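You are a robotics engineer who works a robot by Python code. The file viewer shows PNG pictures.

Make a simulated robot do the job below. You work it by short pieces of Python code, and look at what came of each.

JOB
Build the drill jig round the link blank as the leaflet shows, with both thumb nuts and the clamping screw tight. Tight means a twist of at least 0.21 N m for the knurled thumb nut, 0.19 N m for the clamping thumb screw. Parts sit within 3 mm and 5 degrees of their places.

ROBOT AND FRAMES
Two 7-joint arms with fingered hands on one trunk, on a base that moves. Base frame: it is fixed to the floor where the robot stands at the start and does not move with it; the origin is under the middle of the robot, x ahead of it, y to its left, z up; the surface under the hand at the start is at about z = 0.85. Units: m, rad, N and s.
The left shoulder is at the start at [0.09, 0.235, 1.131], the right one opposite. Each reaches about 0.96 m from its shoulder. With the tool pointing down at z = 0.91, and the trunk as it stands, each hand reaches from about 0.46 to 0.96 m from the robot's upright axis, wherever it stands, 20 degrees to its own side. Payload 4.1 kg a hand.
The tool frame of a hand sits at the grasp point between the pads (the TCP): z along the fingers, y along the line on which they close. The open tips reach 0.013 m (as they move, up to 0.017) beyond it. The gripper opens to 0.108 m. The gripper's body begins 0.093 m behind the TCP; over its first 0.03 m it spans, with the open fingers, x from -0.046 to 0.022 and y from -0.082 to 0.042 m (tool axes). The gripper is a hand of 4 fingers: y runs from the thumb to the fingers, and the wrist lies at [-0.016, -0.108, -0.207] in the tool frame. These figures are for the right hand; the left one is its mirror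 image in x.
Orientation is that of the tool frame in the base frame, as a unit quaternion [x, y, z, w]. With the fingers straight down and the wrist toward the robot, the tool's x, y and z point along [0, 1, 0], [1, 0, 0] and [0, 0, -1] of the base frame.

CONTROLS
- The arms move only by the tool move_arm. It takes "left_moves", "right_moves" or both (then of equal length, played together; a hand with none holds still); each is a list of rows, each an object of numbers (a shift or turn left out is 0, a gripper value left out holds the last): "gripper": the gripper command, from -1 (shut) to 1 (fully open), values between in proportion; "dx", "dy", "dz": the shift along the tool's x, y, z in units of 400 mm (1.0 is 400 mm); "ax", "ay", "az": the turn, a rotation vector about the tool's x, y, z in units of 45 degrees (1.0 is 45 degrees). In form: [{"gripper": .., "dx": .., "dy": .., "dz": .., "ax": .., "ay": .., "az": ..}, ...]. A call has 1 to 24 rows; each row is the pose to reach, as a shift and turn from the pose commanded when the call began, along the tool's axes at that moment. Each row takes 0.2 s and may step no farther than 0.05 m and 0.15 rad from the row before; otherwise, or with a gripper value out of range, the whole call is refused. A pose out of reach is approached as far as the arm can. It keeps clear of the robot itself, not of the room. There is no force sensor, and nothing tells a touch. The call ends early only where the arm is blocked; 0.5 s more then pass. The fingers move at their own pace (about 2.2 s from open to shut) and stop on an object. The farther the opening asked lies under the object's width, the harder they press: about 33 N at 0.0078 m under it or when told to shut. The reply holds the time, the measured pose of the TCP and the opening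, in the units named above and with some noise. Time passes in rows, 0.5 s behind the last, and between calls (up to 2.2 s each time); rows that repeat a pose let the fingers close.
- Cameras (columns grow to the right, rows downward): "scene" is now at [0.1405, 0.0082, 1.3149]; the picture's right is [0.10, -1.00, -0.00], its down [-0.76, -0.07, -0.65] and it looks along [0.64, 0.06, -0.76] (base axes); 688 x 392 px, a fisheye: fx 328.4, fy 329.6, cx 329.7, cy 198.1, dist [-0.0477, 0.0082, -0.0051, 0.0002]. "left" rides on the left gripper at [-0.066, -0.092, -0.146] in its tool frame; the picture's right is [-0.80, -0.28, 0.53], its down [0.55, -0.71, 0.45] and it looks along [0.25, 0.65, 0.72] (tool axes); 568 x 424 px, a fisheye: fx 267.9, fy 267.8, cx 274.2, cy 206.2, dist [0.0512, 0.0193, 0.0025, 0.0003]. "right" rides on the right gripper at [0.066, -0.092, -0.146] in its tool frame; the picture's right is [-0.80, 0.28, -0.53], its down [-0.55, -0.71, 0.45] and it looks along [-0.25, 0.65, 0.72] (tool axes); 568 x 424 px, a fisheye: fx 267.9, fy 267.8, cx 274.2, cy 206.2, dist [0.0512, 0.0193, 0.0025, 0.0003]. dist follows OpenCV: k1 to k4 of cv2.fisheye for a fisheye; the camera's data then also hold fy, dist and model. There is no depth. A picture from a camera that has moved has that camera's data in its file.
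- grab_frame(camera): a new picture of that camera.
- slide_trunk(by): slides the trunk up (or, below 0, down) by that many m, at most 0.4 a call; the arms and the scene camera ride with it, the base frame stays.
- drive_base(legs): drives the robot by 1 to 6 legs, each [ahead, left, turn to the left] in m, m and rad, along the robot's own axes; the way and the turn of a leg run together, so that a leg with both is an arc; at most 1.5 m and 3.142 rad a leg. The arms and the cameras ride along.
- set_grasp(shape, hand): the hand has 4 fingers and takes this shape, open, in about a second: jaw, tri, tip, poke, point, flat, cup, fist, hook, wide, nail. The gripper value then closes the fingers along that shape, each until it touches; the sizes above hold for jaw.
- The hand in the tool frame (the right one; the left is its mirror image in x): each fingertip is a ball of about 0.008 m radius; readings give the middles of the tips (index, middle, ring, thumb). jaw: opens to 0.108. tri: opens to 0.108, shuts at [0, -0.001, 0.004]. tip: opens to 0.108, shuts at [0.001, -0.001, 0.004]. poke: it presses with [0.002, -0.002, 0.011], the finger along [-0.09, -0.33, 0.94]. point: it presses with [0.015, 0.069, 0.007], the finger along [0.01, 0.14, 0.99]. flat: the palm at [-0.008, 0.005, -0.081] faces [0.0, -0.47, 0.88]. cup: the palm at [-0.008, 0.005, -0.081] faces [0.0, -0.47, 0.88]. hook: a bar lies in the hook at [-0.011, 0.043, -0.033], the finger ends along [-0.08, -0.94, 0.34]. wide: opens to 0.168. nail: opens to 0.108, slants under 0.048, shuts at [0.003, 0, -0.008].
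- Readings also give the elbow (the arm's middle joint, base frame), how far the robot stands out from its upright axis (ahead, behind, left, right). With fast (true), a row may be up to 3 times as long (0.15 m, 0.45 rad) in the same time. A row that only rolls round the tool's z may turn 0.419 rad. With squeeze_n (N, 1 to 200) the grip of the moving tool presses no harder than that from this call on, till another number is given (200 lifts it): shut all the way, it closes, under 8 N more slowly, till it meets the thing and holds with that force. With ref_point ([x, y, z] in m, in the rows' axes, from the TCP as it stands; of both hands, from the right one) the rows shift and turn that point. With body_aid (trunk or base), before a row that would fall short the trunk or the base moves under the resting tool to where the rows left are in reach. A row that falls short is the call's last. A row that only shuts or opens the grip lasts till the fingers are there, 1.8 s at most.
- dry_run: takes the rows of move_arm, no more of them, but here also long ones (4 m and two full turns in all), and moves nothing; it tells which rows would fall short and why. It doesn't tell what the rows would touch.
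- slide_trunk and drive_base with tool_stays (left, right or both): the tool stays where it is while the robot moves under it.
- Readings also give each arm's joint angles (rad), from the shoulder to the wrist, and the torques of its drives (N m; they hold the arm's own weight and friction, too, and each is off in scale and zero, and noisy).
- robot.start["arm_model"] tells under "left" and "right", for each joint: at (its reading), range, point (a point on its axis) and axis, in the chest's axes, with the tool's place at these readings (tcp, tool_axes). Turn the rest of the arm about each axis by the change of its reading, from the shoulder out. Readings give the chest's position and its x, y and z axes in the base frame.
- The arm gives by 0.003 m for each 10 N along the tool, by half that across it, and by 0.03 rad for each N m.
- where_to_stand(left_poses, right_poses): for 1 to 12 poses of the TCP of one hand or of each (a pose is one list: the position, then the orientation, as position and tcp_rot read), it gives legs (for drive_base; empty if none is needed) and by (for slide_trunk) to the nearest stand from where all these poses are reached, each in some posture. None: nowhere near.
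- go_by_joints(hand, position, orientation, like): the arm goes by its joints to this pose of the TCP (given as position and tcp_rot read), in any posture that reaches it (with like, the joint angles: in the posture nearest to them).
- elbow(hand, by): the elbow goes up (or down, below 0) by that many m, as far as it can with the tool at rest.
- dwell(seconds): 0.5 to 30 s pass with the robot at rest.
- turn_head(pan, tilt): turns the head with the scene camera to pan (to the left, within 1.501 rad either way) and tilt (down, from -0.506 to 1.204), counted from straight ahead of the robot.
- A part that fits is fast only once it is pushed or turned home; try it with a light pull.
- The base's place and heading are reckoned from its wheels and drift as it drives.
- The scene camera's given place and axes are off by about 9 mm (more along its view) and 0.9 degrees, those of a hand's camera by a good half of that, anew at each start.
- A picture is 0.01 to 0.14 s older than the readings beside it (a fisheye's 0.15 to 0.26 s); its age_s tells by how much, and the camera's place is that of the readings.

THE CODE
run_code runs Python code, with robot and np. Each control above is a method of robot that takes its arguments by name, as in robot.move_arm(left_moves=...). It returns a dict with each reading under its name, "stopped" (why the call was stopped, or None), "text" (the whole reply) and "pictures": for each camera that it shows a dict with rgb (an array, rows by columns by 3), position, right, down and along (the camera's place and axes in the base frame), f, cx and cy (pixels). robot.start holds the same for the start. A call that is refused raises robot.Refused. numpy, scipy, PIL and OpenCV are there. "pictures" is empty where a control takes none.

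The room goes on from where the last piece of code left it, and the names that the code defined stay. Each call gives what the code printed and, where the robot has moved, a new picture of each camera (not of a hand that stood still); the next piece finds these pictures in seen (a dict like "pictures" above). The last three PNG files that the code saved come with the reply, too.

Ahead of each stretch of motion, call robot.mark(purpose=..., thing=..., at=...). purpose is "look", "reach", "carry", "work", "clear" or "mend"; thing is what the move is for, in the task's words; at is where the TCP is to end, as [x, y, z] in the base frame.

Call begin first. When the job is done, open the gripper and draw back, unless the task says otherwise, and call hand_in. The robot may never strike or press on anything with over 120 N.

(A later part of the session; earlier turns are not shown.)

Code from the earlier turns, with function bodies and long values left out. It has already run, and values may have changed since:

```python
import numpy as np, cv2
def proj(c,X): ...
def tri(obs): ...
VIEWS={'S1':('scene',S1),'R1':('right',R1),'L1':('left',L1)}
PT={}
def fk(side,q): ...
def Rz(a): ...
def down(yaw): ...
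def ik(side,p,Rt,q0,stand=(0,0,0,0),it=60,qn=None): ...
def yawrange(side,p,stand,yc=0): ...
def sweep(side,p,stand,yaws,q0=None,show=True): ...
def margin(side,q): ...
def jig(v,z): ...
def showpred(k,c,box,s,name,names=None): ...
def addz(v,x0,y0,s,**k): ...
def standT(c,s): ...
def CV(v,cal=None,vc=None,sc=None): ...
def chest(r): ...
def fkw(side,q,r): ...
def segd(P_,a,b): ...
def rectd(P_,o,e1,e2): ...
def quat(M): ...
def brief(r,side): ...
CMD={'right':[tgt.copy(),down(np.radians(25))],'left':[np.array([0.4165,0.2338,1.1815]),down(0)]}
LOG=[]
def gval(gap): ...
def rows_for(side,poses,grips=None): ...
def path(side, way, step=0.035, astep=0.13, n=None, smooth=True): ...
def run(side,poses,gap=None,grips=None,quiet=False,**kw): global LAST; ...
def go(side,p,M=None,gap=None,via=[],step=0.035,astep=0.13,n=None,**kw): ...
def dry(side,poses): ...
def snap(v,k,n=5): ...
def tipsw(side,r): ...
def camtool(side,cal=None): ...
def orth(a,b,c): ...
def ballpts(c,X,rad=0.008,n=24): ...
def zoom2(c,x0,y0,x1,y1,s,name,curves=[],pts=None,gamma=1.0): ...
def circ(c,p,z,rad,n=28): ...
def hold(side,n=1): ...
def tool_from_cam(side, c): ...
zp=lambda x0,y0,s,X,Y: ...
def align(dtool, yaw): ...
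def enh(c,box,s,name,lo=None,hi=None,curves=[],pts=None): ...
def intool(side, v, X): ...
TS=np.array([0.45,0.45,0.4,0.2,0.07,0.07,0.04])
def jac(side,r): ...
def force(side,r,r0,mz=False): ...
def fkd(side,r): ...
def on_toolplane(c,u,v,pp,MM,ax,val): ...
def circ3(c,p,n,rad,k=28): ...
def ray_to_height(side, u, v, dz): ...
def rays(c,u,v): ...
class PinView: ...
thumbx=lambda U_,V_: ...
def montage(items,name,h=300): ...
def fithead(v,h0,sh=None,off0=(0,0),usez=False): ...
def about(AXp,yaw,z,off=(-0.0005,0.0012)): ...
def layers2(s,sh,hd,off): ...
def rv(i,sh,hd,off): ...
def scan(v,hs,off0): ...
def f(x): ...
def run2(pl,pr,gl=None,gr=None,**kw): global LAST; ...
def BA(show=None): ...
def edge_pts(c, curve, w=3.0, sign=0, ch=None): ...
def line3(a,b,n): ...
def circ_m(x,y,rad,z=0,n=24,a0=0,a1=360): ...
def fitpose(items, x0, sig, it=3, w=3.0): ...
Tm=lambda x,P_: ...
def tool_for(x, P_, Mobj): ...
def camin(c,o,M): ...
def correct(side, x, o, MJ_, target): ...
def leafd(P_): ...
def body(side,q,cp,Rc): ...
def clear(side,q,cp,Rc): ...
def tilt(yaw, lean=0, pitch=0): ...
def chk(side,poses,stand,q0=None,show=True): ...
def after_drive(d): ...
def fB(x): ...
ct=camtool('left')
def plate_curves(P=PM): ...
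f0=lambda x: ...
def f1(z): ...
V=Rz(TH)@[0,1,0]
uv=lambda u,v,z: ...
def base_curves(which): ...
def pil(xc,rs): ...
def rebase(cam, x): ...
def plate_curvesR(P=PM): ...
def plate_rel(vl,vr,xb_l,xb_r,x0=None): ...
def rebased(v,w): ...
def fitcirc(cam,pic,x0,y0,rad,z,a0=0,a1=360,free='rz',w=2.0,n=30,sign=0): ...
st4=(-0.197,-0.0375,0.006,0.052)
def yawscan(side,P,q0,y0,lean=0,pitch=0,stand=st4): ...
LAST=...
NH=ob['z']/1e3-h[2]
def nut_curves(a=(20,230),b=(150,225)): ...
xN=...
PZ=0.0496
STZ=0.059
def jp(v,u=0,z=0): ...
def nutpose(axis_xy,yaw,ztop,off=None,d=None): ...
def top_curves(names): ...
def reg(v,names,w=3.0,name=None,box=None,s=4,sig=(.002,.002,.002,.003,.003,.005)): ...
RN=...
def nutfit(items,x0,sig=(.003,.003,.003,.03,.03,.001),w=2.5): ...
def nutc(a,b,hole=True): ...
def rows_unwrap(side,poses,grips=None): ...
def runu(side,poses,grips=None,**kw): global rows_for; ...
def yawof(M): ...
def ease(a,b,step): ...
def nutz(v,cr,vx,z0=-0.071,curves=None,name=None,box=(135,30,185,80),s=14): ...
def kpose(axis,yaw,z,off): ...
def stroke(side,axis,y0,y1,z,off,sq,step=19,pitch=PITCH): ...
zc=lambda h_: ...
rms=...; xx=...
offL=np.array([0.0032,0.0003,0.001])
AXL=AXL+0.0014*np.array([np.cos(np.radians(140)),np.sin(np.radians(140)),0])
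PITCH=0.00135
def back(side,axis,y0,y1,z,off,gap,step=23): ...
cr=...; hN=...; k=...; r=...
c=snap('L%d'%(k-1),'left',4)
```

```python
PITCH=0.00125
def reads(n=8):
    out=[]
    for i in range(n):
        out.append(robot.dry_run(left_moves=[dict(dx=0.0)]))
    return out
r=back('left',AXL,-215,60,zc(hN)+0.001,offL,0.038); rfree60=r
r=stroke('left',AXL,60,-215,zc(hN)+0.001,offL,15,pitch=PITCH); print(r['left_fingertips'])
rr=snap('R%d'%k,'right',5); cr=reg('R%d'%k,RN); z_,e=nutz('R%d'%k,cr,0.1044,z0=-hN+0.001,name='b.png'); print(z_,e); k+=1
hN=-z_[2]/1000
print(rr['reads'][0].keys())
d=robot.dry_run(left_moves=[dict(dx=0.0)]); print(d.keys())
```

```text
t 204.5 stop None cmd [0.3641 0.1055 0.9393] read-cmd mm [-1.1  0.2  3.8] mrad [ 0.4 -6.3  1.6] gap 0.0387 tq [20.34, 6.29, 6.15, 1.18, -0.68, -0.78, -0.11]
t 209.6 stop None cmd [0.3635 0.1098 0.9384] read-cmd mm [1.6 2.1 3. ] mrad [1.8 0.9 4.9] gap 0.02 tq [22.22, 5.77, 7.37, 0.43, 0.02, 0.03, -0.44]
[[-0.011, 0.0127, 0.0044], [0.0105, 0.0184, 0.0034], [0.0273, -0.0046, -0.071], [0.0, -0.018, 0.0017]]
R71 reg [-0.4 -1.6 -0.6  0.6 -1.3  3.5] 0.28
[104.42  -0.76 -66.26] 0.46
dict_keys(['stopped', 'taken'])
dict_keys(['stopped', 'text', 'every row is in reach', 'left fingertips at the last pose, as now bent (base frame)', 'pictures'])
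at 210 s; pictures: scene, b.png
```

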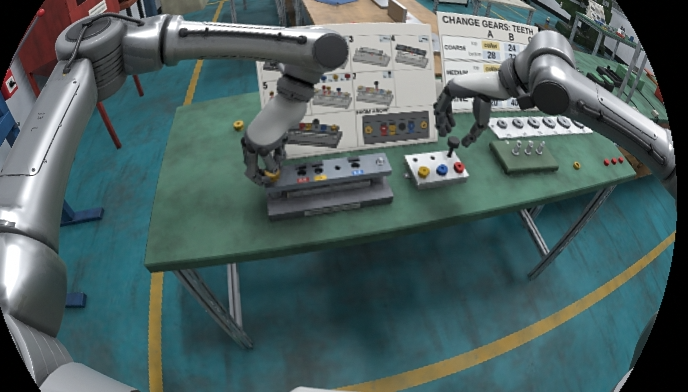

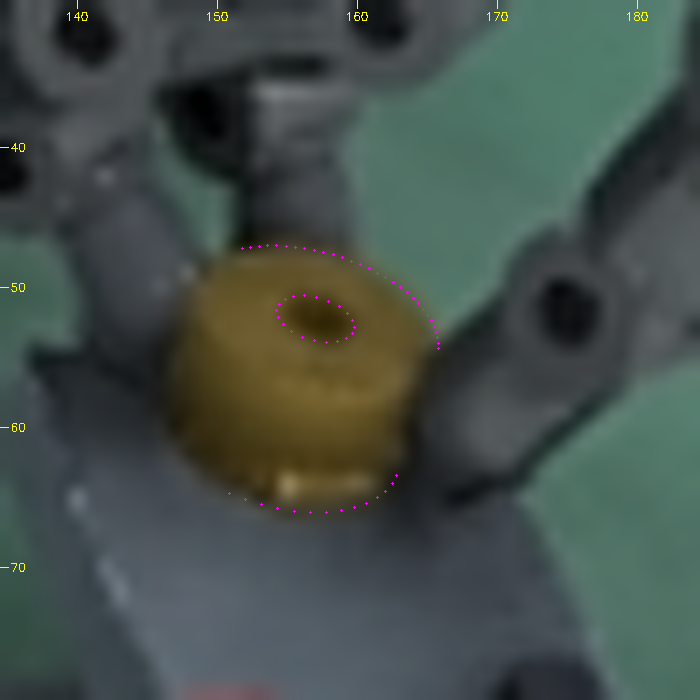

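```python
ends=[l['r'] for l in LOG if l['side']=='left' and abs(yawof(l['cmd'][1])-145)<1]
ref=dict(ends[-1]); ref['left_joint torques']=np.mean([e['left_joint torques'] for e in ends[1:-1]],0)
print([force('left',e,ref,mz=True) for e in ends], TS)
r=stroke('left',AXL,-215,-233,zc(hN)+0.0008,offL,20,step=7); print(r['left_fingertips'],r['left_joint angles']); rT=r
rr=snap('R%d'%k,'right',5); cr=reg('R%d'%k,RN); z_,e=nutz('R%d'%k,cr,0.1044,z0=-hN,name='b.png'); print(z_,e); k+=1
```

```text
[array([ 1.25,  1.49, -0.56, -0.07]), array([-1.73,  1.32,  1.66,  0.01]), array([-0.12, -0.54, -1.7 , -0.04]), array([ 1.86, -0.8 ,  0.07,  0.04]), array([-1.21,  0.07,  1.4 ,  0.31])] [0.45 0.45 0.4  0.2  0.07 0.07 0.04]
t 211.2 stop None cmd [0.3642 0.1091 0.9383] read-cmd mm [3.  3.8 2.8] mrad [-1.3  3.8 12.3] gap 0.0178 tq [21.52, 3.54, 8.05, 2.73, 1.85, 0.08, -0.7]
[[-0.009, 0.0094, 0.003], [0.0082, 0.0192, 0.0039], [0.0273, -0.0046, -0.071], [0.0005, -0.017, 0.0024]] [1.691, 0.695, -1.632, 1.77, 2.002, -1.829, -2.716]
R72 reg [-0.8 -1.9 -1.3 -0.9 -0.3  4.8] 0.33
[104.42  -0.79 -66.19] 0.54
at 211 s; pictures: scene, left, b.png
```

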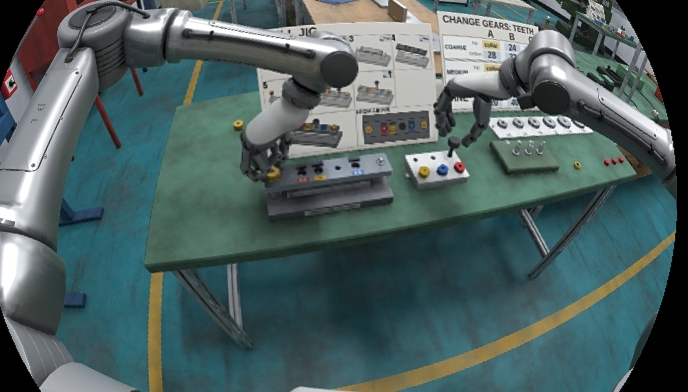

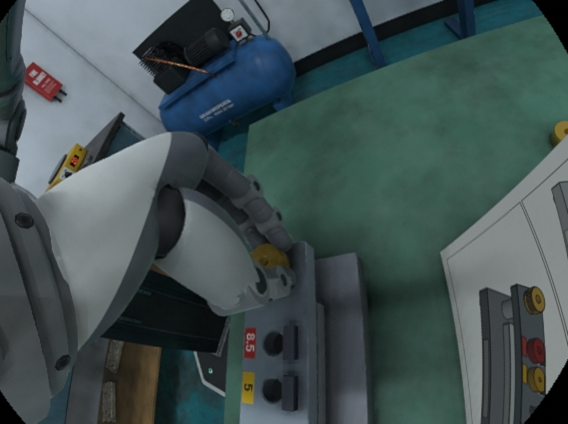

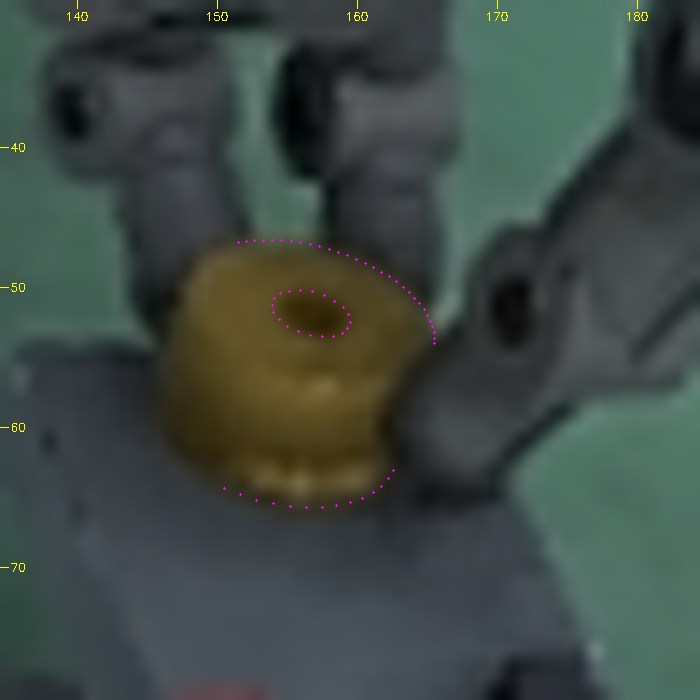

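```python
robot.mark(purpose='clear',thing='knurled thumb nut',at=(CMD['left'][0]+[0,0,0.04]).tolist())
r=run('left',hold('left',1),gap=0.04)
print('wrench',force('left',rT,r,mz=True),r['left_fingertips'])
rr=snap('R%d'%k,'right',5); cr=reg('R%d'%k,RN); z_,e=nutz('R%d'%k,cr,0.1044,z0=-hN,name='b.png'); print(z_,e); k+=1
# plan of the way to the far nut and on to the right stud
for y0 in(90,60):
    ps=[kpose(PT['stR'],y,0.945,offL) for y in np.arange(y0,-216,-25.)]
    print(y0); q=chk('left',ps,st4,q0=[1.9,0.1,-1.9,1.3,2.0,-1.6,2.7])
```

```text
t 212.9 stop None cmd [0.3642 0.1091 0.9383] read-cmd mm [-0.3 -0.5  3. ] mrad [ 0.6  4.4 -0.4] gap 0.0408 tq [22.52, 7.61, 6.44, -0.13, -0.11, -0.67, -0.05]
wrench [7.57 5.53 0.08 0.37] [[-0.0089, 0.0276, 0.0037], [0.0084, 0.0282, 0.0044], [0.0276, -0.0078, -0.06], [0.0024, -0.0284, 0.0032]]
R73 reg [ 0.4 -2.3 -1.8 -0.2 -0.2  3.8] 0.32
[104.42  -1.13 -66.26] 0.41
90
[ 0.427 -0.094  0.946] err 0.0000 [(0.115, 'fingers'), (0.162, 'cam')] [ 2.    0.09 -1.97  1.25  2.06 -1.61  2.87]
[ 0.426 -0.095  0.946] err 0.0000 [(0.102, 'fingers'), (0.167, 'palm')] [ 2.03  0.18 -1.96  1.52  1.79 -1.46  2.69]
[ 0.425 -0.096  0.946] err 0.0000 [(0.093, 'fingers'), (0.166, 'palm')] [ 1.97  0.32 -1.91  1.75  1.45 -1.38  2.5 ]
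[ 0.424 -0.097  0.946] err 0.0000 [(0.091, 'fingers'), (0.164, 'palm')] [ 1.85  0.46 -1.84  1.89  1.12 -1.3   2.21]
[ 0.423 -0.096  0.946] err 0.0000 [(0.096, 'fingers'), (0.16, 'palm')] [ 1.72  0.59 -1.76  1.96  0.91 -1.14  1.81]
[ 0.422 -0.096  0.946] err 0.0000 [(0.108, 'fingers'), (0.155, 'palm')] [ 1.64  0.68 -1.7   1.96  0.9  -0.87  1.34]
[ 0.421 -0.095  0.946] err 0.0000 [(0.123, 'fingers'), (0.15, 'palm')] [ 1.66  0.71 -1.7   1.89  1.21 -0.6   0.7 ]
[ 0.42  -0.093  0.946] err 0.0000 [(0.123, 'fingers'), (0.146, 'palm')] [ 1.6   0.68 -1.53  1.73  1.82 -0.69 -0.23]
[ 0.421 -0.092  0.946] err 0.0000 [(0.105, 'fingers'), (0.123, 'wrist')] [ 1.46  0.57 -1.25  1.5   2.01 -1.11 -0.83]
[ 0.422 -0.091  0.946] err 0.0000 [(0.092, 'fingers'), (0.101, 'wrist')] [ 1.44  0.42 -1.13  1.24  2.07 -1.48 -1.28]
[ 0.423 -0.09   0.946] err 0.0000 [(0.086, 'fingers'), (0.095, 'wrist')] [ 1.52  0.27 -1.15  0.98  2.1  -1.77 -1.72]
[ 0.424 -0.09   0.946] err 0.0004 [(0.088, 'fingers'), (0.099, 'cam')] [ 1.62  0.13 -1.3   0.77  2.1  -1.96 -2.19]
[ 0.426 -0.091  0.946] err 0.0132 [(0.095, 'fingers'), (0.097, 'cam')] [ 1.73  0.04 -1.58  0.72  2.17 -1.96 -2.66]
60
[ 0.426 -0.095  0.946] err 0.0000 [(0.099, 'fingers'), (0.167, 'palm')] [ 2.    0.22 -1.93  1.57  1.71 -1.46  2.66]
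[ 0.425 -0.096  0.946] err 0.0000 [(0.092, 'fingers'), (0.166, 'palm')] [ 1.94  0.35 -1.88  1.78  1.37 -1.38  2.44]
[ 0.424 -0.097  0.946] err 0.0000 [(0.091, 'fingers'), (0.163, 'palm')] [ 1.81  0.49 -1.81  1.91  1.06 -1.29  2.13]
[ 0.423 -0.096  0.946] err 0.0000 [(0.098, 'fingers'), (0.159, 'palm')] [ 1.7   0.61 -1.74  1.97  0.88 -1.1   1.72]
[ 0.421 -0.096  0.946] err 0.0000 [(0.111, 'fingers'), (0.154, 'palm')] [ 1.63  0.69 -1.69  1.95  0.93 -0.82  1.23]
[ 0.421 -0.094  0.946] err 0.0000 [(0.127, 'fingers'), (0.149, 'palm')] [ 1.67  0.71 -1.7   1.87  1.33 -0.56  0.53]
[ 0.42  -0.093  0.946] err 0.0000 [(0.119, 'fingers'), (0.145, 'palm')] [ 1.56  0.67 -1.46  1.69  1.88 -0.77 -0.37]
[ 0.421 -0.092  0.946] err 0.0000 [(0.102, 'fingers'), (0.117, 'wrist')] [ 1.44  0.54 -1.21  1.45  2.03 -1.19 -0.93]
[ 0.422 -0.091  0.946] err 0.0000 [(0.091, 'fingers'), (0.098, 'wrist')] [ 1.45  0.39 -1.12  1.19  2.08 -1.55 -1.37]
[ 0.423 -0.09   0.946] err 0.0000 [(0.086, 'fingers'), (0.096, 'wrist')] [ 1.54  0.24 -1.17  0.93  2.1  -1.81 -1.81]
[ 0.424 -0.09   0.946] err 0.0045 [(0.089, 'fingers'), (0.097, 'cam')] [ 1.65  0.1  -1.37  0.74  2.14 -1.96 -2.29]
[ 0.426 -0.091  0.946] err 0.0118 [(0.098, 'fingers'), (0.099, 'cam')] [ 1.75  0.04 -1.61  0.74  2.16 -1.96 -2.73]
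at 213 s; pictures: scene, left, b.png
```

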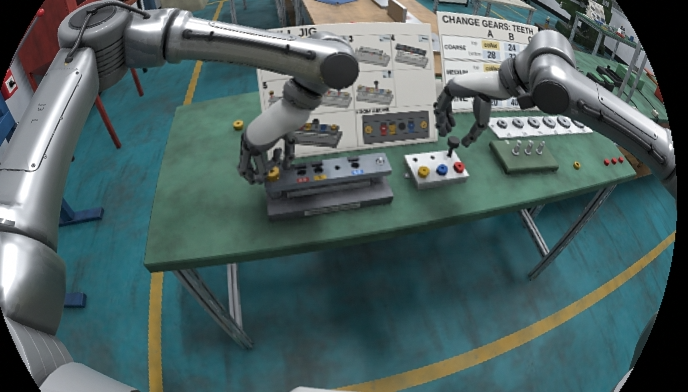

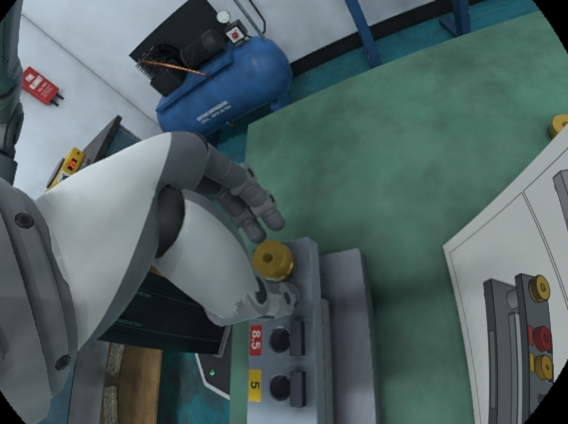

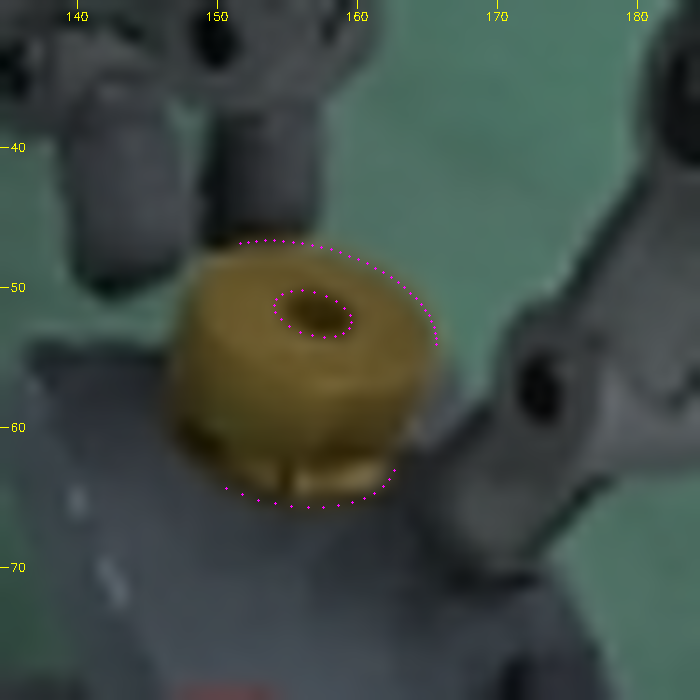

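```python
p,M=CMD['left']; Mn=down(np.radians(-35))
pn=PT['nutF']+[0,0,0.027]-Mn@[0.0015,0.0,0]
way=[(p+[0,0,0.028],M),(p+[0,0.005,0.04],down(np.radians(-200))),(np.array([0.40,0.16,0.98]),down(np.radians(-130))),(np.array([0.50,0.25,0.96]),down(np.radians(-70))),(pn+[-0.01,0,0.03],Mn),(pn,Mn)]
ps=path('left',way,step=0.028,astep=0.3); print(len(ps))
q=chk('left',ps,st4)
```

```text
18
[0.364 0.109 0.953] err 0.0000 [(0.116, 'fingers'), (0.117, 'cam')] [ 1.73  0.68 -1.67  1.76  2.04 -1.81 -2.74]
[0.364 0.11  0.969] err 0.0000 [(0.117, 'cam'), (0.118, 'fingers')] [ 1.75  0.7  -1.65  1.71  2.12 -1.82 -2.65]
[0.364 0.113 0.975] err 0.0000 [(0.111, 'cam'), (0.111, 'fingers')] [ 1.72  0.73 -1.61  1.63  2.23 -1.81 -2.45]
[0.369 0.12  0.979] err 0.0000 [(0.1, 'fingers'), (0.108, 'cam')] [ 1.68  0.77 -1.55  1.57  2.3  -1.78 -2.24]
[0.377 0.131 0.979] err 0.0000 [(0.086, 'fingers'), (0.099, 'wrist')] [ 1.61  0.83 -1.48  1.53  2.34 -1.74 -2.04]
[0.386 0.142 0.979] err 0.0000 [(0.078, 'fingers'), (0.085, 'wrist')] [ 1.54  0.89 -1.39  1.52  2.34 -1.67 -1.82]
[0.394 0.153 0.98 ] err 0.0000 [(0.078, 'fingers'), (0.089, 'wrist')] [ 1.46  0.96 -1.29  1.54  2.32 -1.57 -1.6 ]
[0.406 0.166 0.979] err 0.0000 [(0.082, 'fingers'), (0.104, 'wrist')] [ 1.39  1.01 -1.2   1.56  2.27 -1.48 -1.4 ]
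[0.426 0.184 0.975] err 0.0000 [(0.084, 'fingers'), (0.092, 'palm')] [ 1.32  1.04 -1.13  1.54  2.21 -1.42 -1.26]
[0.446 0.201 0.971] err 0.0000 [(0.07, 'fingers'), (0.077, 'palm')] [ 1.26  1.06 -1.06  1.53  2.14 -1.35 -1.11]
[0.466 0.219 0.967] err 0.0000 [(0.043, 'fingers'), (0.067, 'palm')] [ 1.21  1.08 -1.01  1.53  2.06 -1.27 -0.96]
[0.486 0.237 0.963] err 0.0000 [(0.023, 'fingers'), (0.063, 'palm')] [ 1.17  1.1  -0.98  1.52  1.97 -1.19 -0.79]
[0.507 0.251 0.957] err 0.0000 [(0.012, 'fingers'), (0.06, 'palm')] [ 1.14  1.1  -0.97  1.52  1.86 -1.11 -0.62]
[0.531 0.255 0.945] err 0.0000 [(0.018, 'fingers'), (0.051, 'palm')] [ 1.13  1.07 -0.98  1.49  1.74 -1.04 -0.45]
[0.556 0.259 0.934] err 0.0000 [(0.046, 'fingers'), (0.048, 'palm')] [ 1.12  1.04 -1.01  1.46  1.62 -0.97 -0.26]
[0.58  0.263 0.923] err 0.0000 [(0.052, 'palm'), (0.078, 'fingers')] [ 1.13  1.   -1.04  1.41  1.49 -0.93 -0.07]
[0.593 0.264 0.901] err 0.0000 [(0.059, 'palm'), (0.095, 'cam')] [ 1.11  0.95 -1.04  1.35  1.44 -0.9  -0.04]
[0.597 0.264 0.889] err 0.0000 [(0.063, 'palm'), (0.089, 'cam')] [ 1.09  0.93 -1.03  1.32  1.43 -0.9  -0.06]
at 213 s; pictures: none, as the robot has not moved
```

```python
way=[(p+[0,0,0.028],M),(p+[0,0.005,0.04],down(np.radians(-200))),(np.array([0.39,0.18,0.98]),down(np.radians(-130))),(np.array([0.48,0.285,0.965]),down(np.radians(-70))),(pn+[-0.025,0.025,0.035],Mn),(pn,Mn)]
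ps=path('left',way,step=0.028,astep=0.3); print(len(ps))
q=np.array(LAST['left_joint angles']); mn=[]
cp=np.array([st4[0],st4[1],1.1181+st4[3]])+[0.005,0,0]
for P_,M_ in ps:
    q,e,_=ik('left',P_,M_,q,st4,it=25); mn.append(clear('left',q,cp,Rz(st4[2]))[0][0])
print(mn)
if min(mn)>0.04:
    r=runu('left',ps[:2],grips=[gval(0.042)]*2) if 0 else None
    robot.mark(purpose='reach',thing='knurled thumb nut',at=PT['nutF'].tolist())
    r=runu('left',ps+ps[-1:],grips=[gval(0.042)]*(len(ps)+1),fast=True); rfree=r
    c=snap('L74','left',6); h=intool('left','L74',PT['nutF']); print(h)
    o,e=fitcirc(ct,c,h[0],h[1],0.0134,h[2],-40,250,'xyr',w=3.5,n=40); print(o,e)
    zoom2(c,240,215,340,315,8,'l.png',curves=[proj(ct,circ_m(o['x']/1e3,o['y']/1e3,o['r']/1e3,h[2],40))])
```

```text
19
[0.116, 0.117, 0.111, 0.1, 0.087, 0.083, 0.089, 0.1, 0.108, 0.087, 0.069, 0.059, 0.055, 0.046, 0.054, 0.075, 0.073, 0.065, 0.063]
t 217.3 stop None cmd [0.5966 0.2638 0.8895] read-cmd mm [-0.5  1.1  2.2] mrad [0.  0.  3.2] gap 0.0415 tq [25.27, 7.56, 4.82, -2.31, -0.21, 0.95, -0.09]
[-0.0001  0.0012  0.0278]
{'x': -1.04, 'y': 0.17, 'r': 13.33, 'z': 27.81} 0.22
at 217 s; pictures: scene, left, l.png
```

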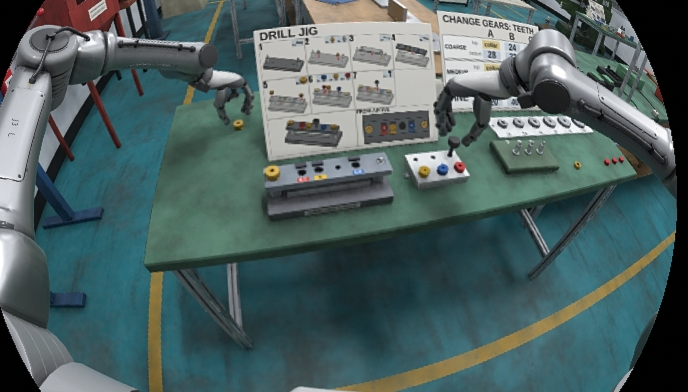

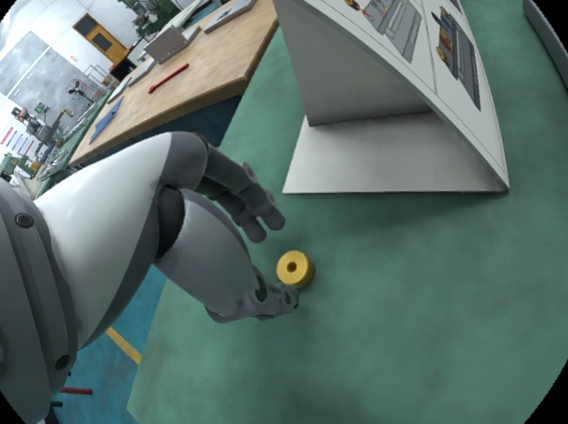

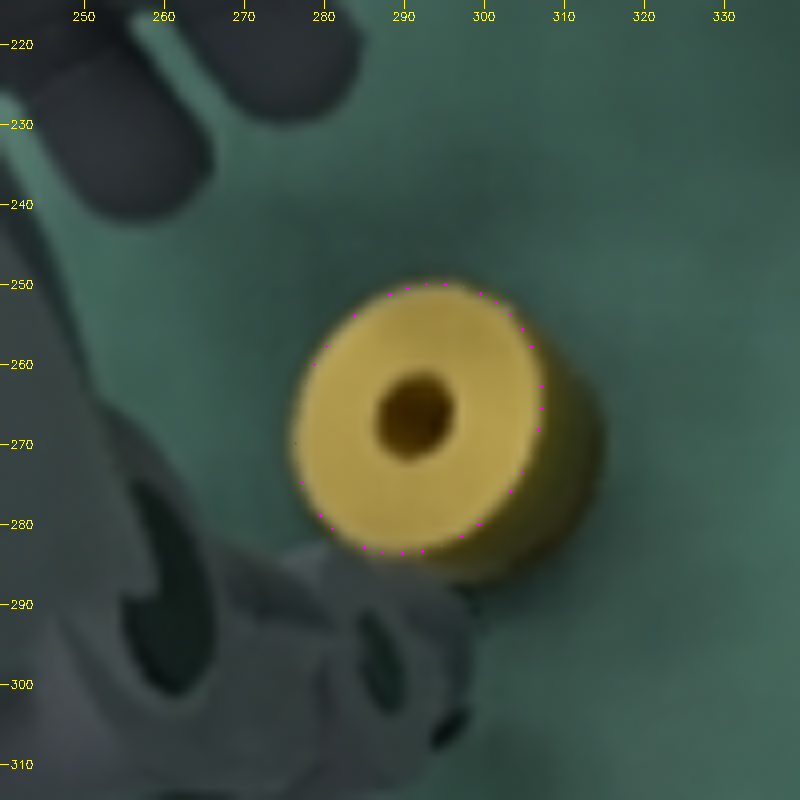

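```python
p=CMD['left'][0]+Mn@[-0.0035,-0.0007,0.0262]
r=run('left',path('left',[(p+[0,0,0.016],Mn),(p,Mn)],step=0.011),gap=0.036); F1=force('left',r,rfree)
r=run('left',hold('left',2),grips=[-1]*2,squeeze_n=15); print(F1,force('left',r,rfree),r['left_fingertips'])
robot.mark(purpose='carry',thing='knurled thumb nut',at=jp(-0.1044,0,0.072).tolist())
r=run('left',[(p+[0,0,h_]+V*v_,Mn) for h_,v_ in((0.005,0),(0.015,0),(0.03,0.003),(0.04,0.008))]); print(r['left_fingertips'])
c=snap('L75','left',6)
xN2,sd,rms=fitpose([(ct,c,nut_curves())],np.array([0.003,0.001,0.002,0,0,0]),np.array([.003,.002,.0015,.15,.15,.001]),w=2.5,it=4); print(np.round(xN2*1000,1),np.round(sd*1000,1),rms)
zoom2(c,240,215,330,305,10,'l.png',curves=[proj(ct,Tm(xN2,cu)) for cu in nut_curves()])
```

```text
t 219.2 stop None cmd [0.594  0.2613 0.8633] read-cmd mm [-0.6 -0.9  1.7] mrad [ 2.7 -0.9  3.2] gap 0.034 tq [25.32, 8.03, 4.88, -2.18, -0.24, 0.93, -0.06]
t 220.5 stop None cmd [0.594  0.2613 0.8633] read-cmd mm [-0.8 -1.5  2.4] mrad [ 2.7 -0.9  3.2] gap 0.0209 tq [24.87, 7.29, 5.11, -2.35, -0.12, 0.93, -0.16]
[ 0.4 -0.1 -0.5] [-0.3  0.1  0.7] [[-0.0091, 0.0137, 0.0038], [0.0103, 0.0198, 0.0043], [0.0261, -0.0085, -0.0631], [0.0013, -0.0191, 0.0033]]
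t 221.8 stop None cmd [0.5917 0.269  0.9033] read-cmd mm [-1.1 -0.9  1.3] mrad [ 2.7 -0.9  3.2] gap 0.0182 tq [25.03, 6.38, 5.57, -3.18, -0.12, 0.83, -0.13]
[[-0.0111, 0.0123, 0.004], [0.0094, 0.0187, 0.0037], [0.0268, -0.0045, -0.0709], [0.0013, -0.0191, 0.0033]]
[  6.8   4.1   6.5  17.5 -10.1  -0. ] [ 0.4  0.6  0.9 15.3  9.6  1. ] 0.3559906607261377
at 222 s; pictures: scene, left, l.png
```

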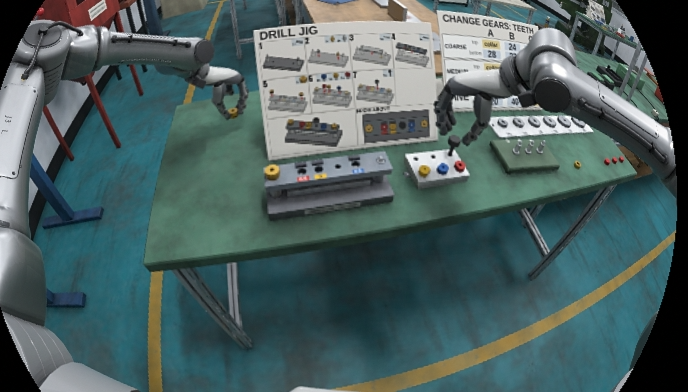

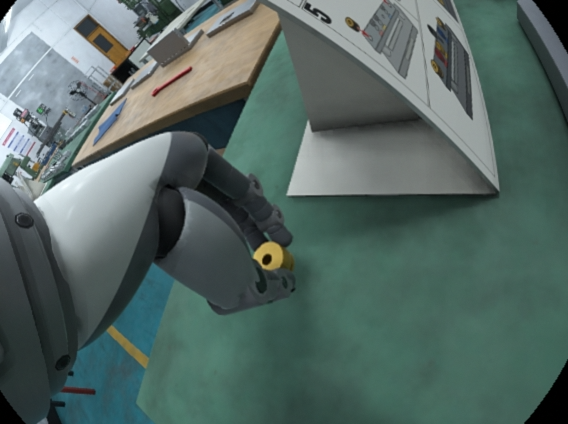

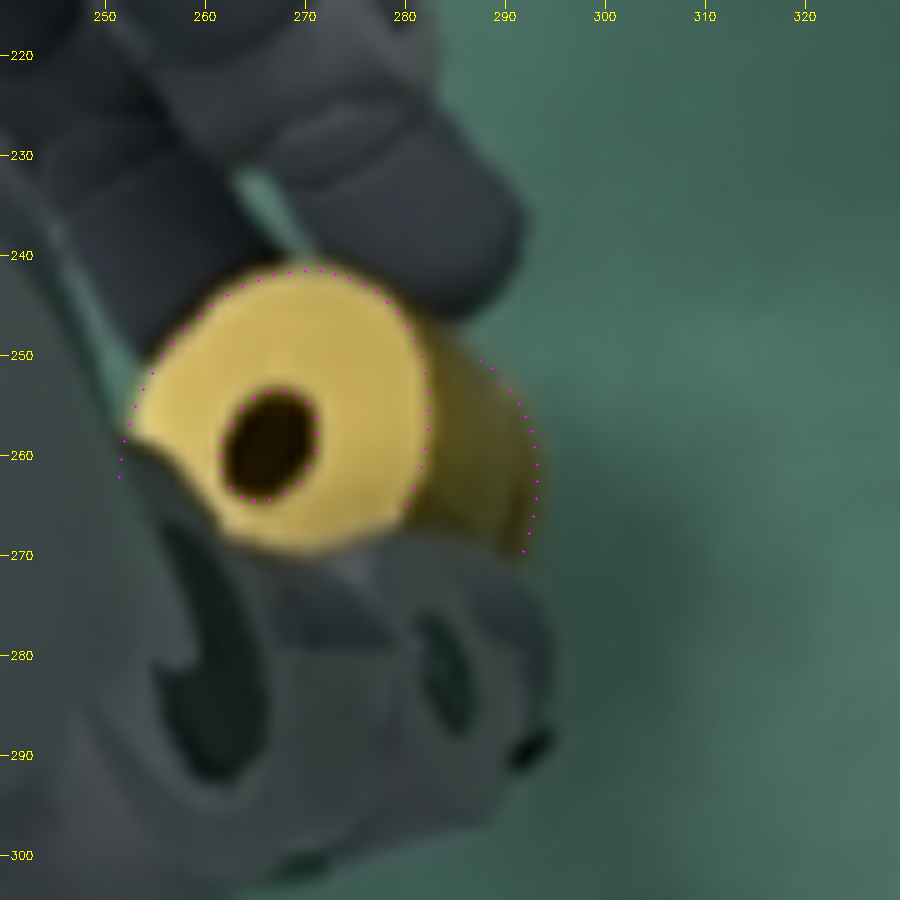

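```python
off2=np.array([0.0044,0.0005,0.001]); AXR=jp(-0.1044)+(AXL-jp(0.1044))*0; 
ph,Mh=kpose(AXR,60,zc(STZ+0.016+0.007),off2)
way=[(np.array([0.50,0.285,0.95]),down(np.radians(-20))),(np.array([0.41,0.20,0.977]),down(np.radians(5))),(np.array([0.385,0.06,0.977]),down(np.radians(32))),(ph+V*0.02+[0,0,0.014],down(np.radians(56))),(ph,Mh)]
pl=path('left',way,step=0.033); pl=pl+pl[-1:]
pr=path('right',[(np.array([0.465,-0.365,1.02]),CMD['right'][1])],step=0.022)
q=np.array(LAST['left_joint angles']); mn=[]
for P_,M_ in pl:
    q,e,_=ik('left',P_,M_,q,st4,it=25); mn.append(clear('left',q,cp,Rz(st4[2]))[0][0])
print(len(pl),mn); d=dry('left',pl); d2=dry('right',pr)
if min(mn)>0.035 and 'every row' in d['text'] and 'every row' in d2['text']:
    r=run2(pl,pr,squeeze_n=10); rfree=r; print(r['left_fingertips'],r['left_joint angles'])
    c=snap('L76','left',6); rr=snap('R76','right',6)
    zoom2(c,130,130,480,400,3,'l.png'); zoom2(rr,60,0,300,200,4,'r.png')
```

```text
19 [0.062, 0.069, 0.069, 0.067, 0.056, 0.052, 0.057, 0.064, 0.064, 0.072, 0.085, 0.098, 0.102, 0.103, 0.105, 0.106, 0.106, 0.102, 0.102]
every row is in reach
left fingertips at the last pose, as now bent (base frame): [[0.441, -0.091, 0.952], [0.429, -0.075, 0.952], [0.401, -0.086, 1.027], [0.416, -0.112, 0.953]]
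every row is in reach
right fingertips at the last pose, as now bent (base frame): [[0.47, -0.342, 1.017], [0.485, -0.354, 1.017], [0.499, -0.363, 1.021], [0.452, -0.381, 1.017]]
left t 227.3 stop None cmd [ 0.4271 -0.0958  0.9533] read-cmd mm [-0.1 -1.7  1.5] mrad [ 2.5  1.4 -4.7] gap 0.0206
right t 227.3 stop None cmd [ 0.465 -0.365  1.02 ] read-cmd mm [0.1 1.2 0.9] mrad [ 2.5  1.2 -5.1] gap 0.0249
[[-0.01, 0.0132, 0.0037], [0.0094, 0.0191, 0.0045], [0.0268, -0.0045, -0.0709], [0.0013, -0.0191, 0.0033]] [1.887, 0.276, -1.756, 1.597, 1.573, -1.649, 2.667]
at 227 s; pictures: scene, right, left, l.png, r.png
```

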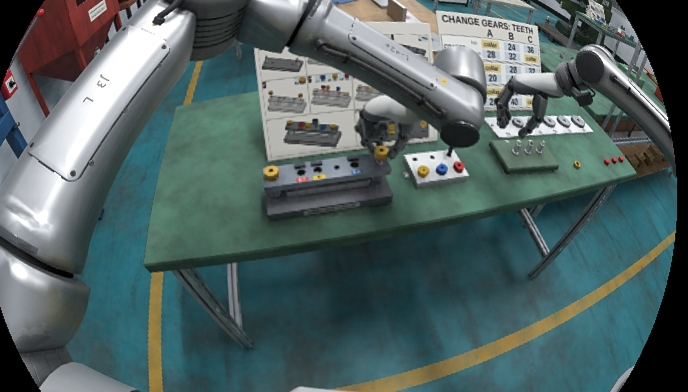

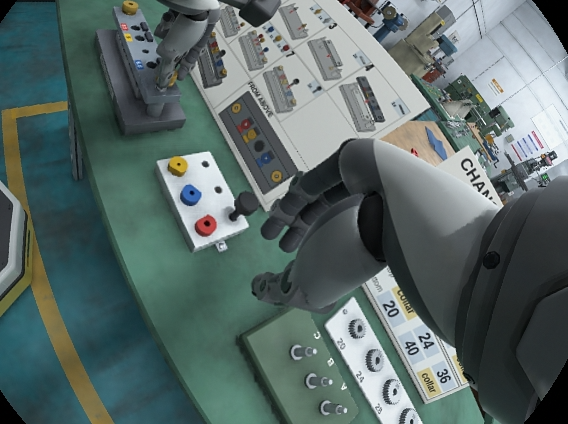

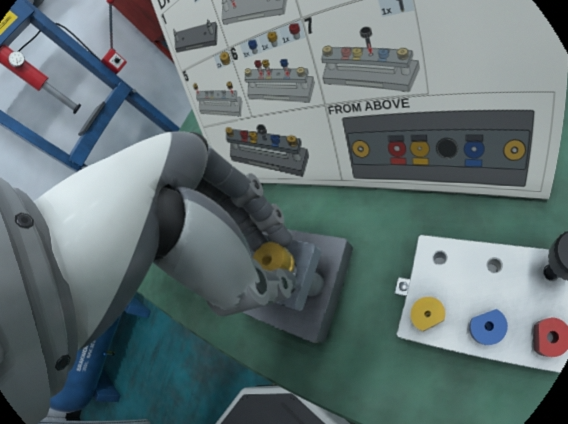

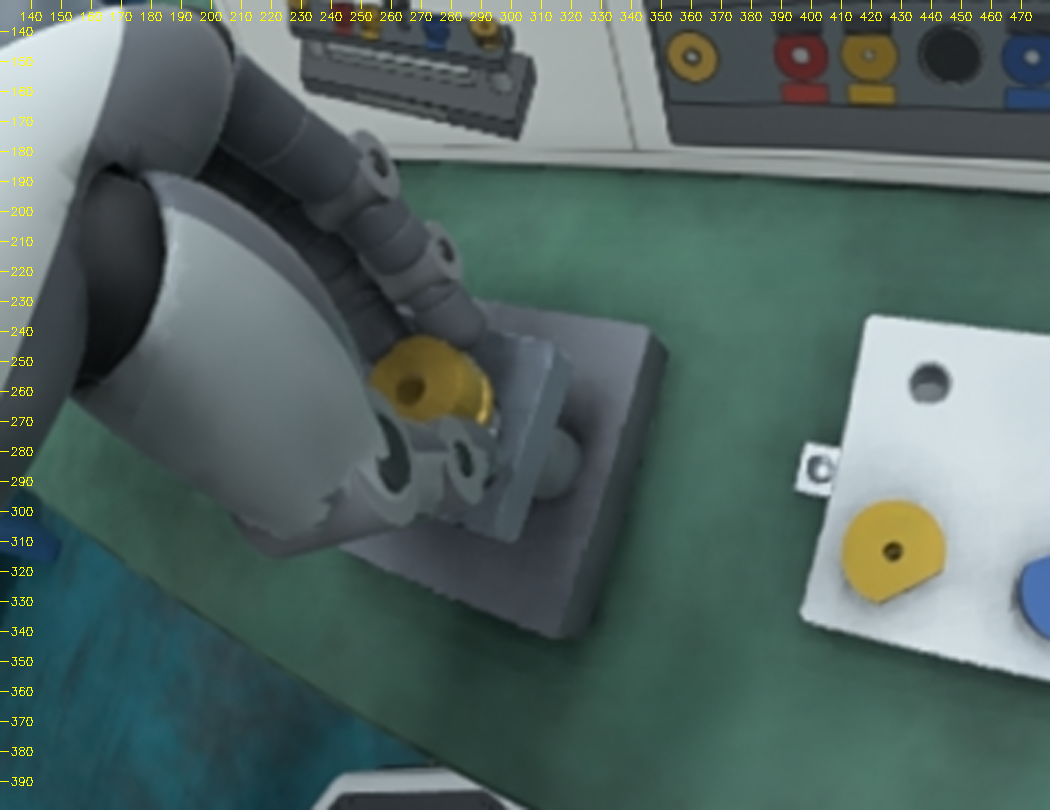

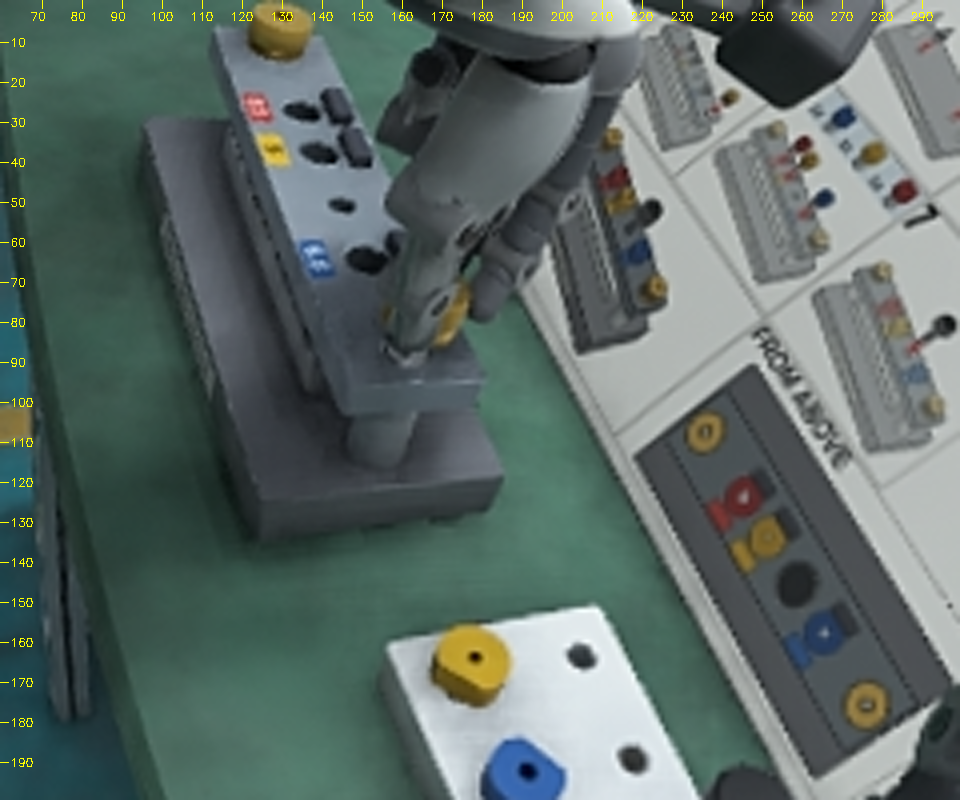

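```python
s=snap('S76','scene',8)
LN2=[('right',-0.02,0.02),('far',-0.118,-0.105),('b','near',0,14),('b','right',0,24),('b','far',0,11)]
RN2=['red','yel','blu','scr',('near',-0.115,0.11),('far',0.02,0.085),('right',-0.02,0.02),('b','near',0,50),('b','right',0,24),('b','far',0,6),('b','left',0,7)]
SN=['red','yel','blu','scr',('near',-0.115,0.115),('far',-0.04,0.085),('b','near',0,50),('b','right',0,10),('b','left',0,10)]
cl=reg('L76',LN2,name='l.png',box=(230,200,370,360),s=6); cr=reg('R76',RN2); cs=reg('S76',SN)
x0=np.array([-0.1044,0,-0.082,0,0,0])
zoom2(s,350,130,410,200,14,'s.png',curves=[proj(cs,Tm(x0,c_)) for c_ in nutc((0,360),(180,360))]+[proj(cs,circ_m(-0.1044,0,0.004,-STZ,12))])
zoom2(rr,140,55,200,110,14,'r.png',curves=[proj(cr,Tm(x0,c_)) for c_ in nutc((0,360),(90,270))]+[proj(cr,circ_m(-0.1044,0,0.004,-STZ,12))])
o,e=fitcirc(cl,VIEWS['L76'][1],-0.1044,0,0.00417,-0.082,0,360,'xy',w=3); print(o,e)
```

```text
L76 reg [-0.2 -0.5 -0.6  2.   0.2 -0.5] 0.32
R76 reg [-0.6  0.   0.3  1.5 -2.5  2.5] 0.4
S76 reg [ 0.3 -1.5 -1.3 -0.   0.5  1.2] 0.39
{'x': -106.72, 'y': -0.03, 'r': 4.17, 'z': -82.0} 0.43
at 227 s; pictures: l.png, s.png, r.png
```

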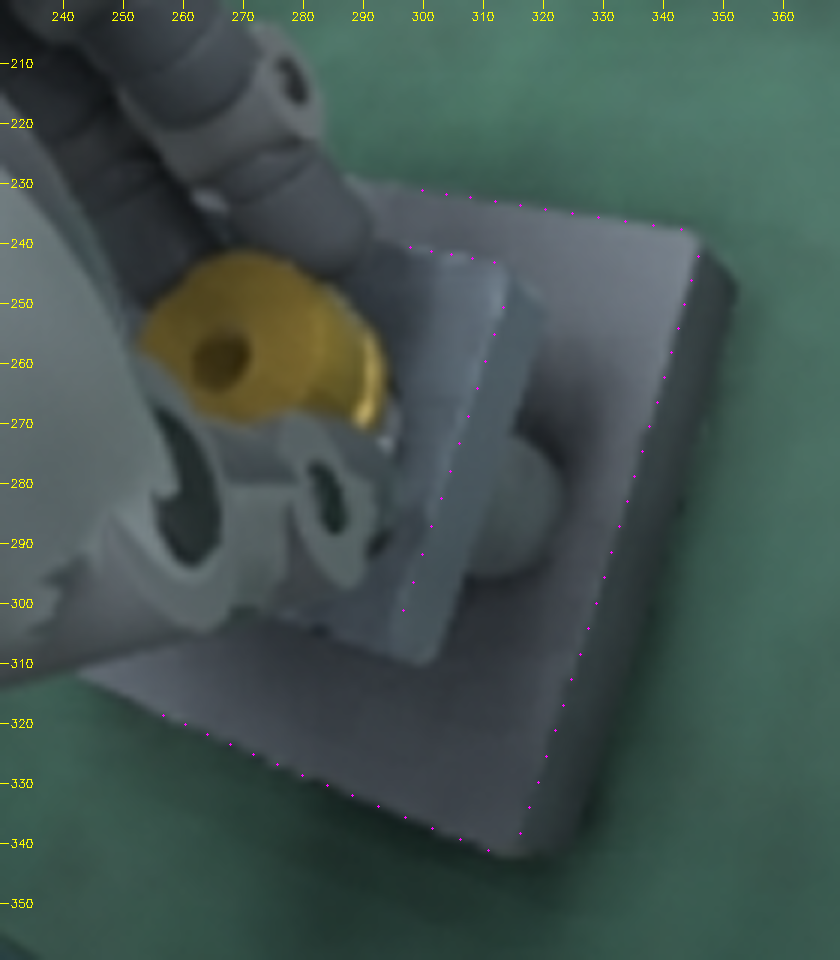

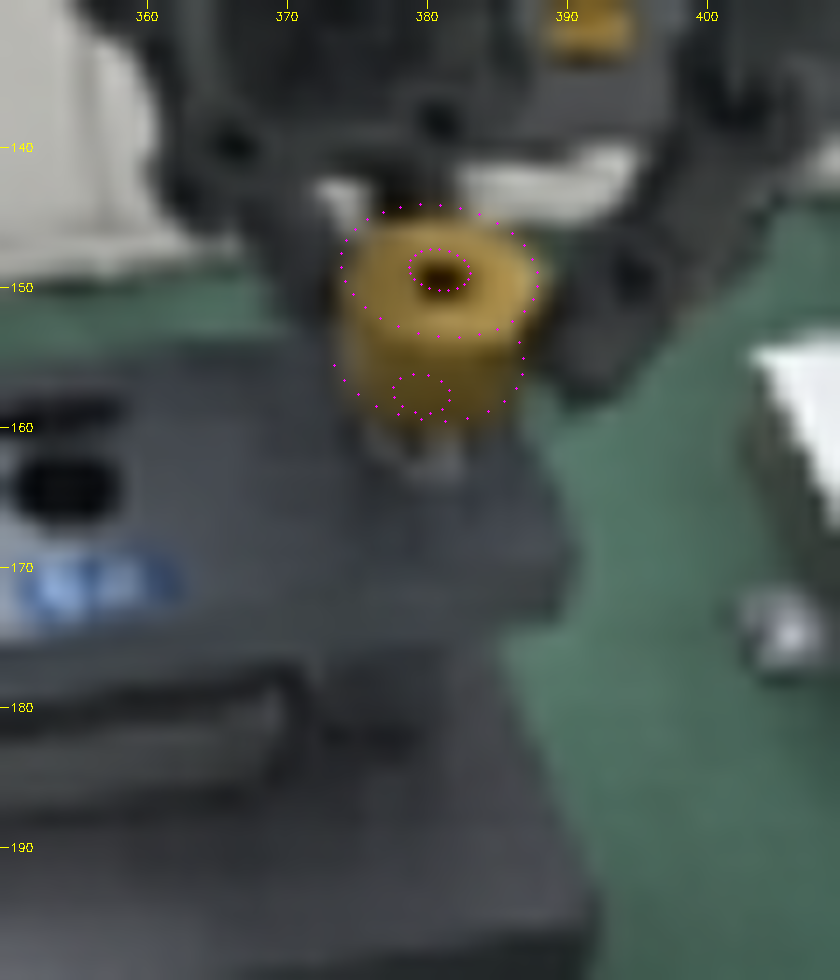

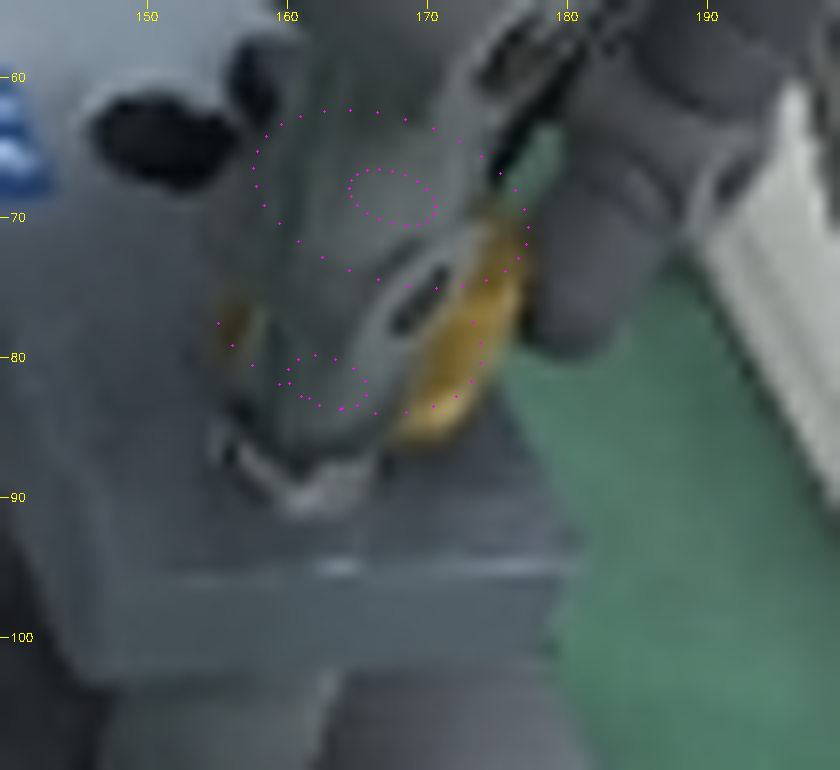

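```python
X,res=tri([(cl,*zp(230,200,6,221,361)),(cs,*zp(350,130,14,441,279))]); print(X,res)
itemsN=[(cl,VIEWS['L76'][1],nutc((-20,170),(110,185))),(cs,VIEWS['S76'][1],[circ_m(0,0,0.0134,0,30,100,330),circ_m(0,0,0.00417,0,20)]),(cr,VIEWS['R76'][1],[circ_m(0,0,0.0134,NH,8,105,160)])]
xn=nutfit(itemsN,np.r_[X,0,0,0],sig=(.003,.003,.003,.015,.015,.001),w=2)
zoom2(s,350,130,410,200,12,'s.png',curves=[proj(cs,Tm(xn,c_)) for c_ in itemsN[1][2]])
zoom2(rr,140,55,200,110,12,'r.png',curves=[proj(cr,Tm(xn,c_)) for c_ in nutc((0,360),(90,270))]+[proj(cr,circ_m(-0.1044,0,0.0088,-PZ,20))])
zoom2(VIEWS['L76'][1],240,215,330,305,9,'l.png',curves=[proj(cl,Tm(xn,c_)) for c_ in itemsN[0][2]]+[proj(cl,circ_m(-0.1044,0,0.0088,-PZ,20))])
```

```text
[-0.1051  0.0001 -0.0799] [array([-0.1, -0.2]), array([0.1, 0.1])]
nut [-105.2    0.3  -79.6   42.1    8.8   -0. ] [ 0.1  0.1  0.2 12.  10.9  1. ] 0.49
at 227 s; pictures: s.png, r.png, l.png
```

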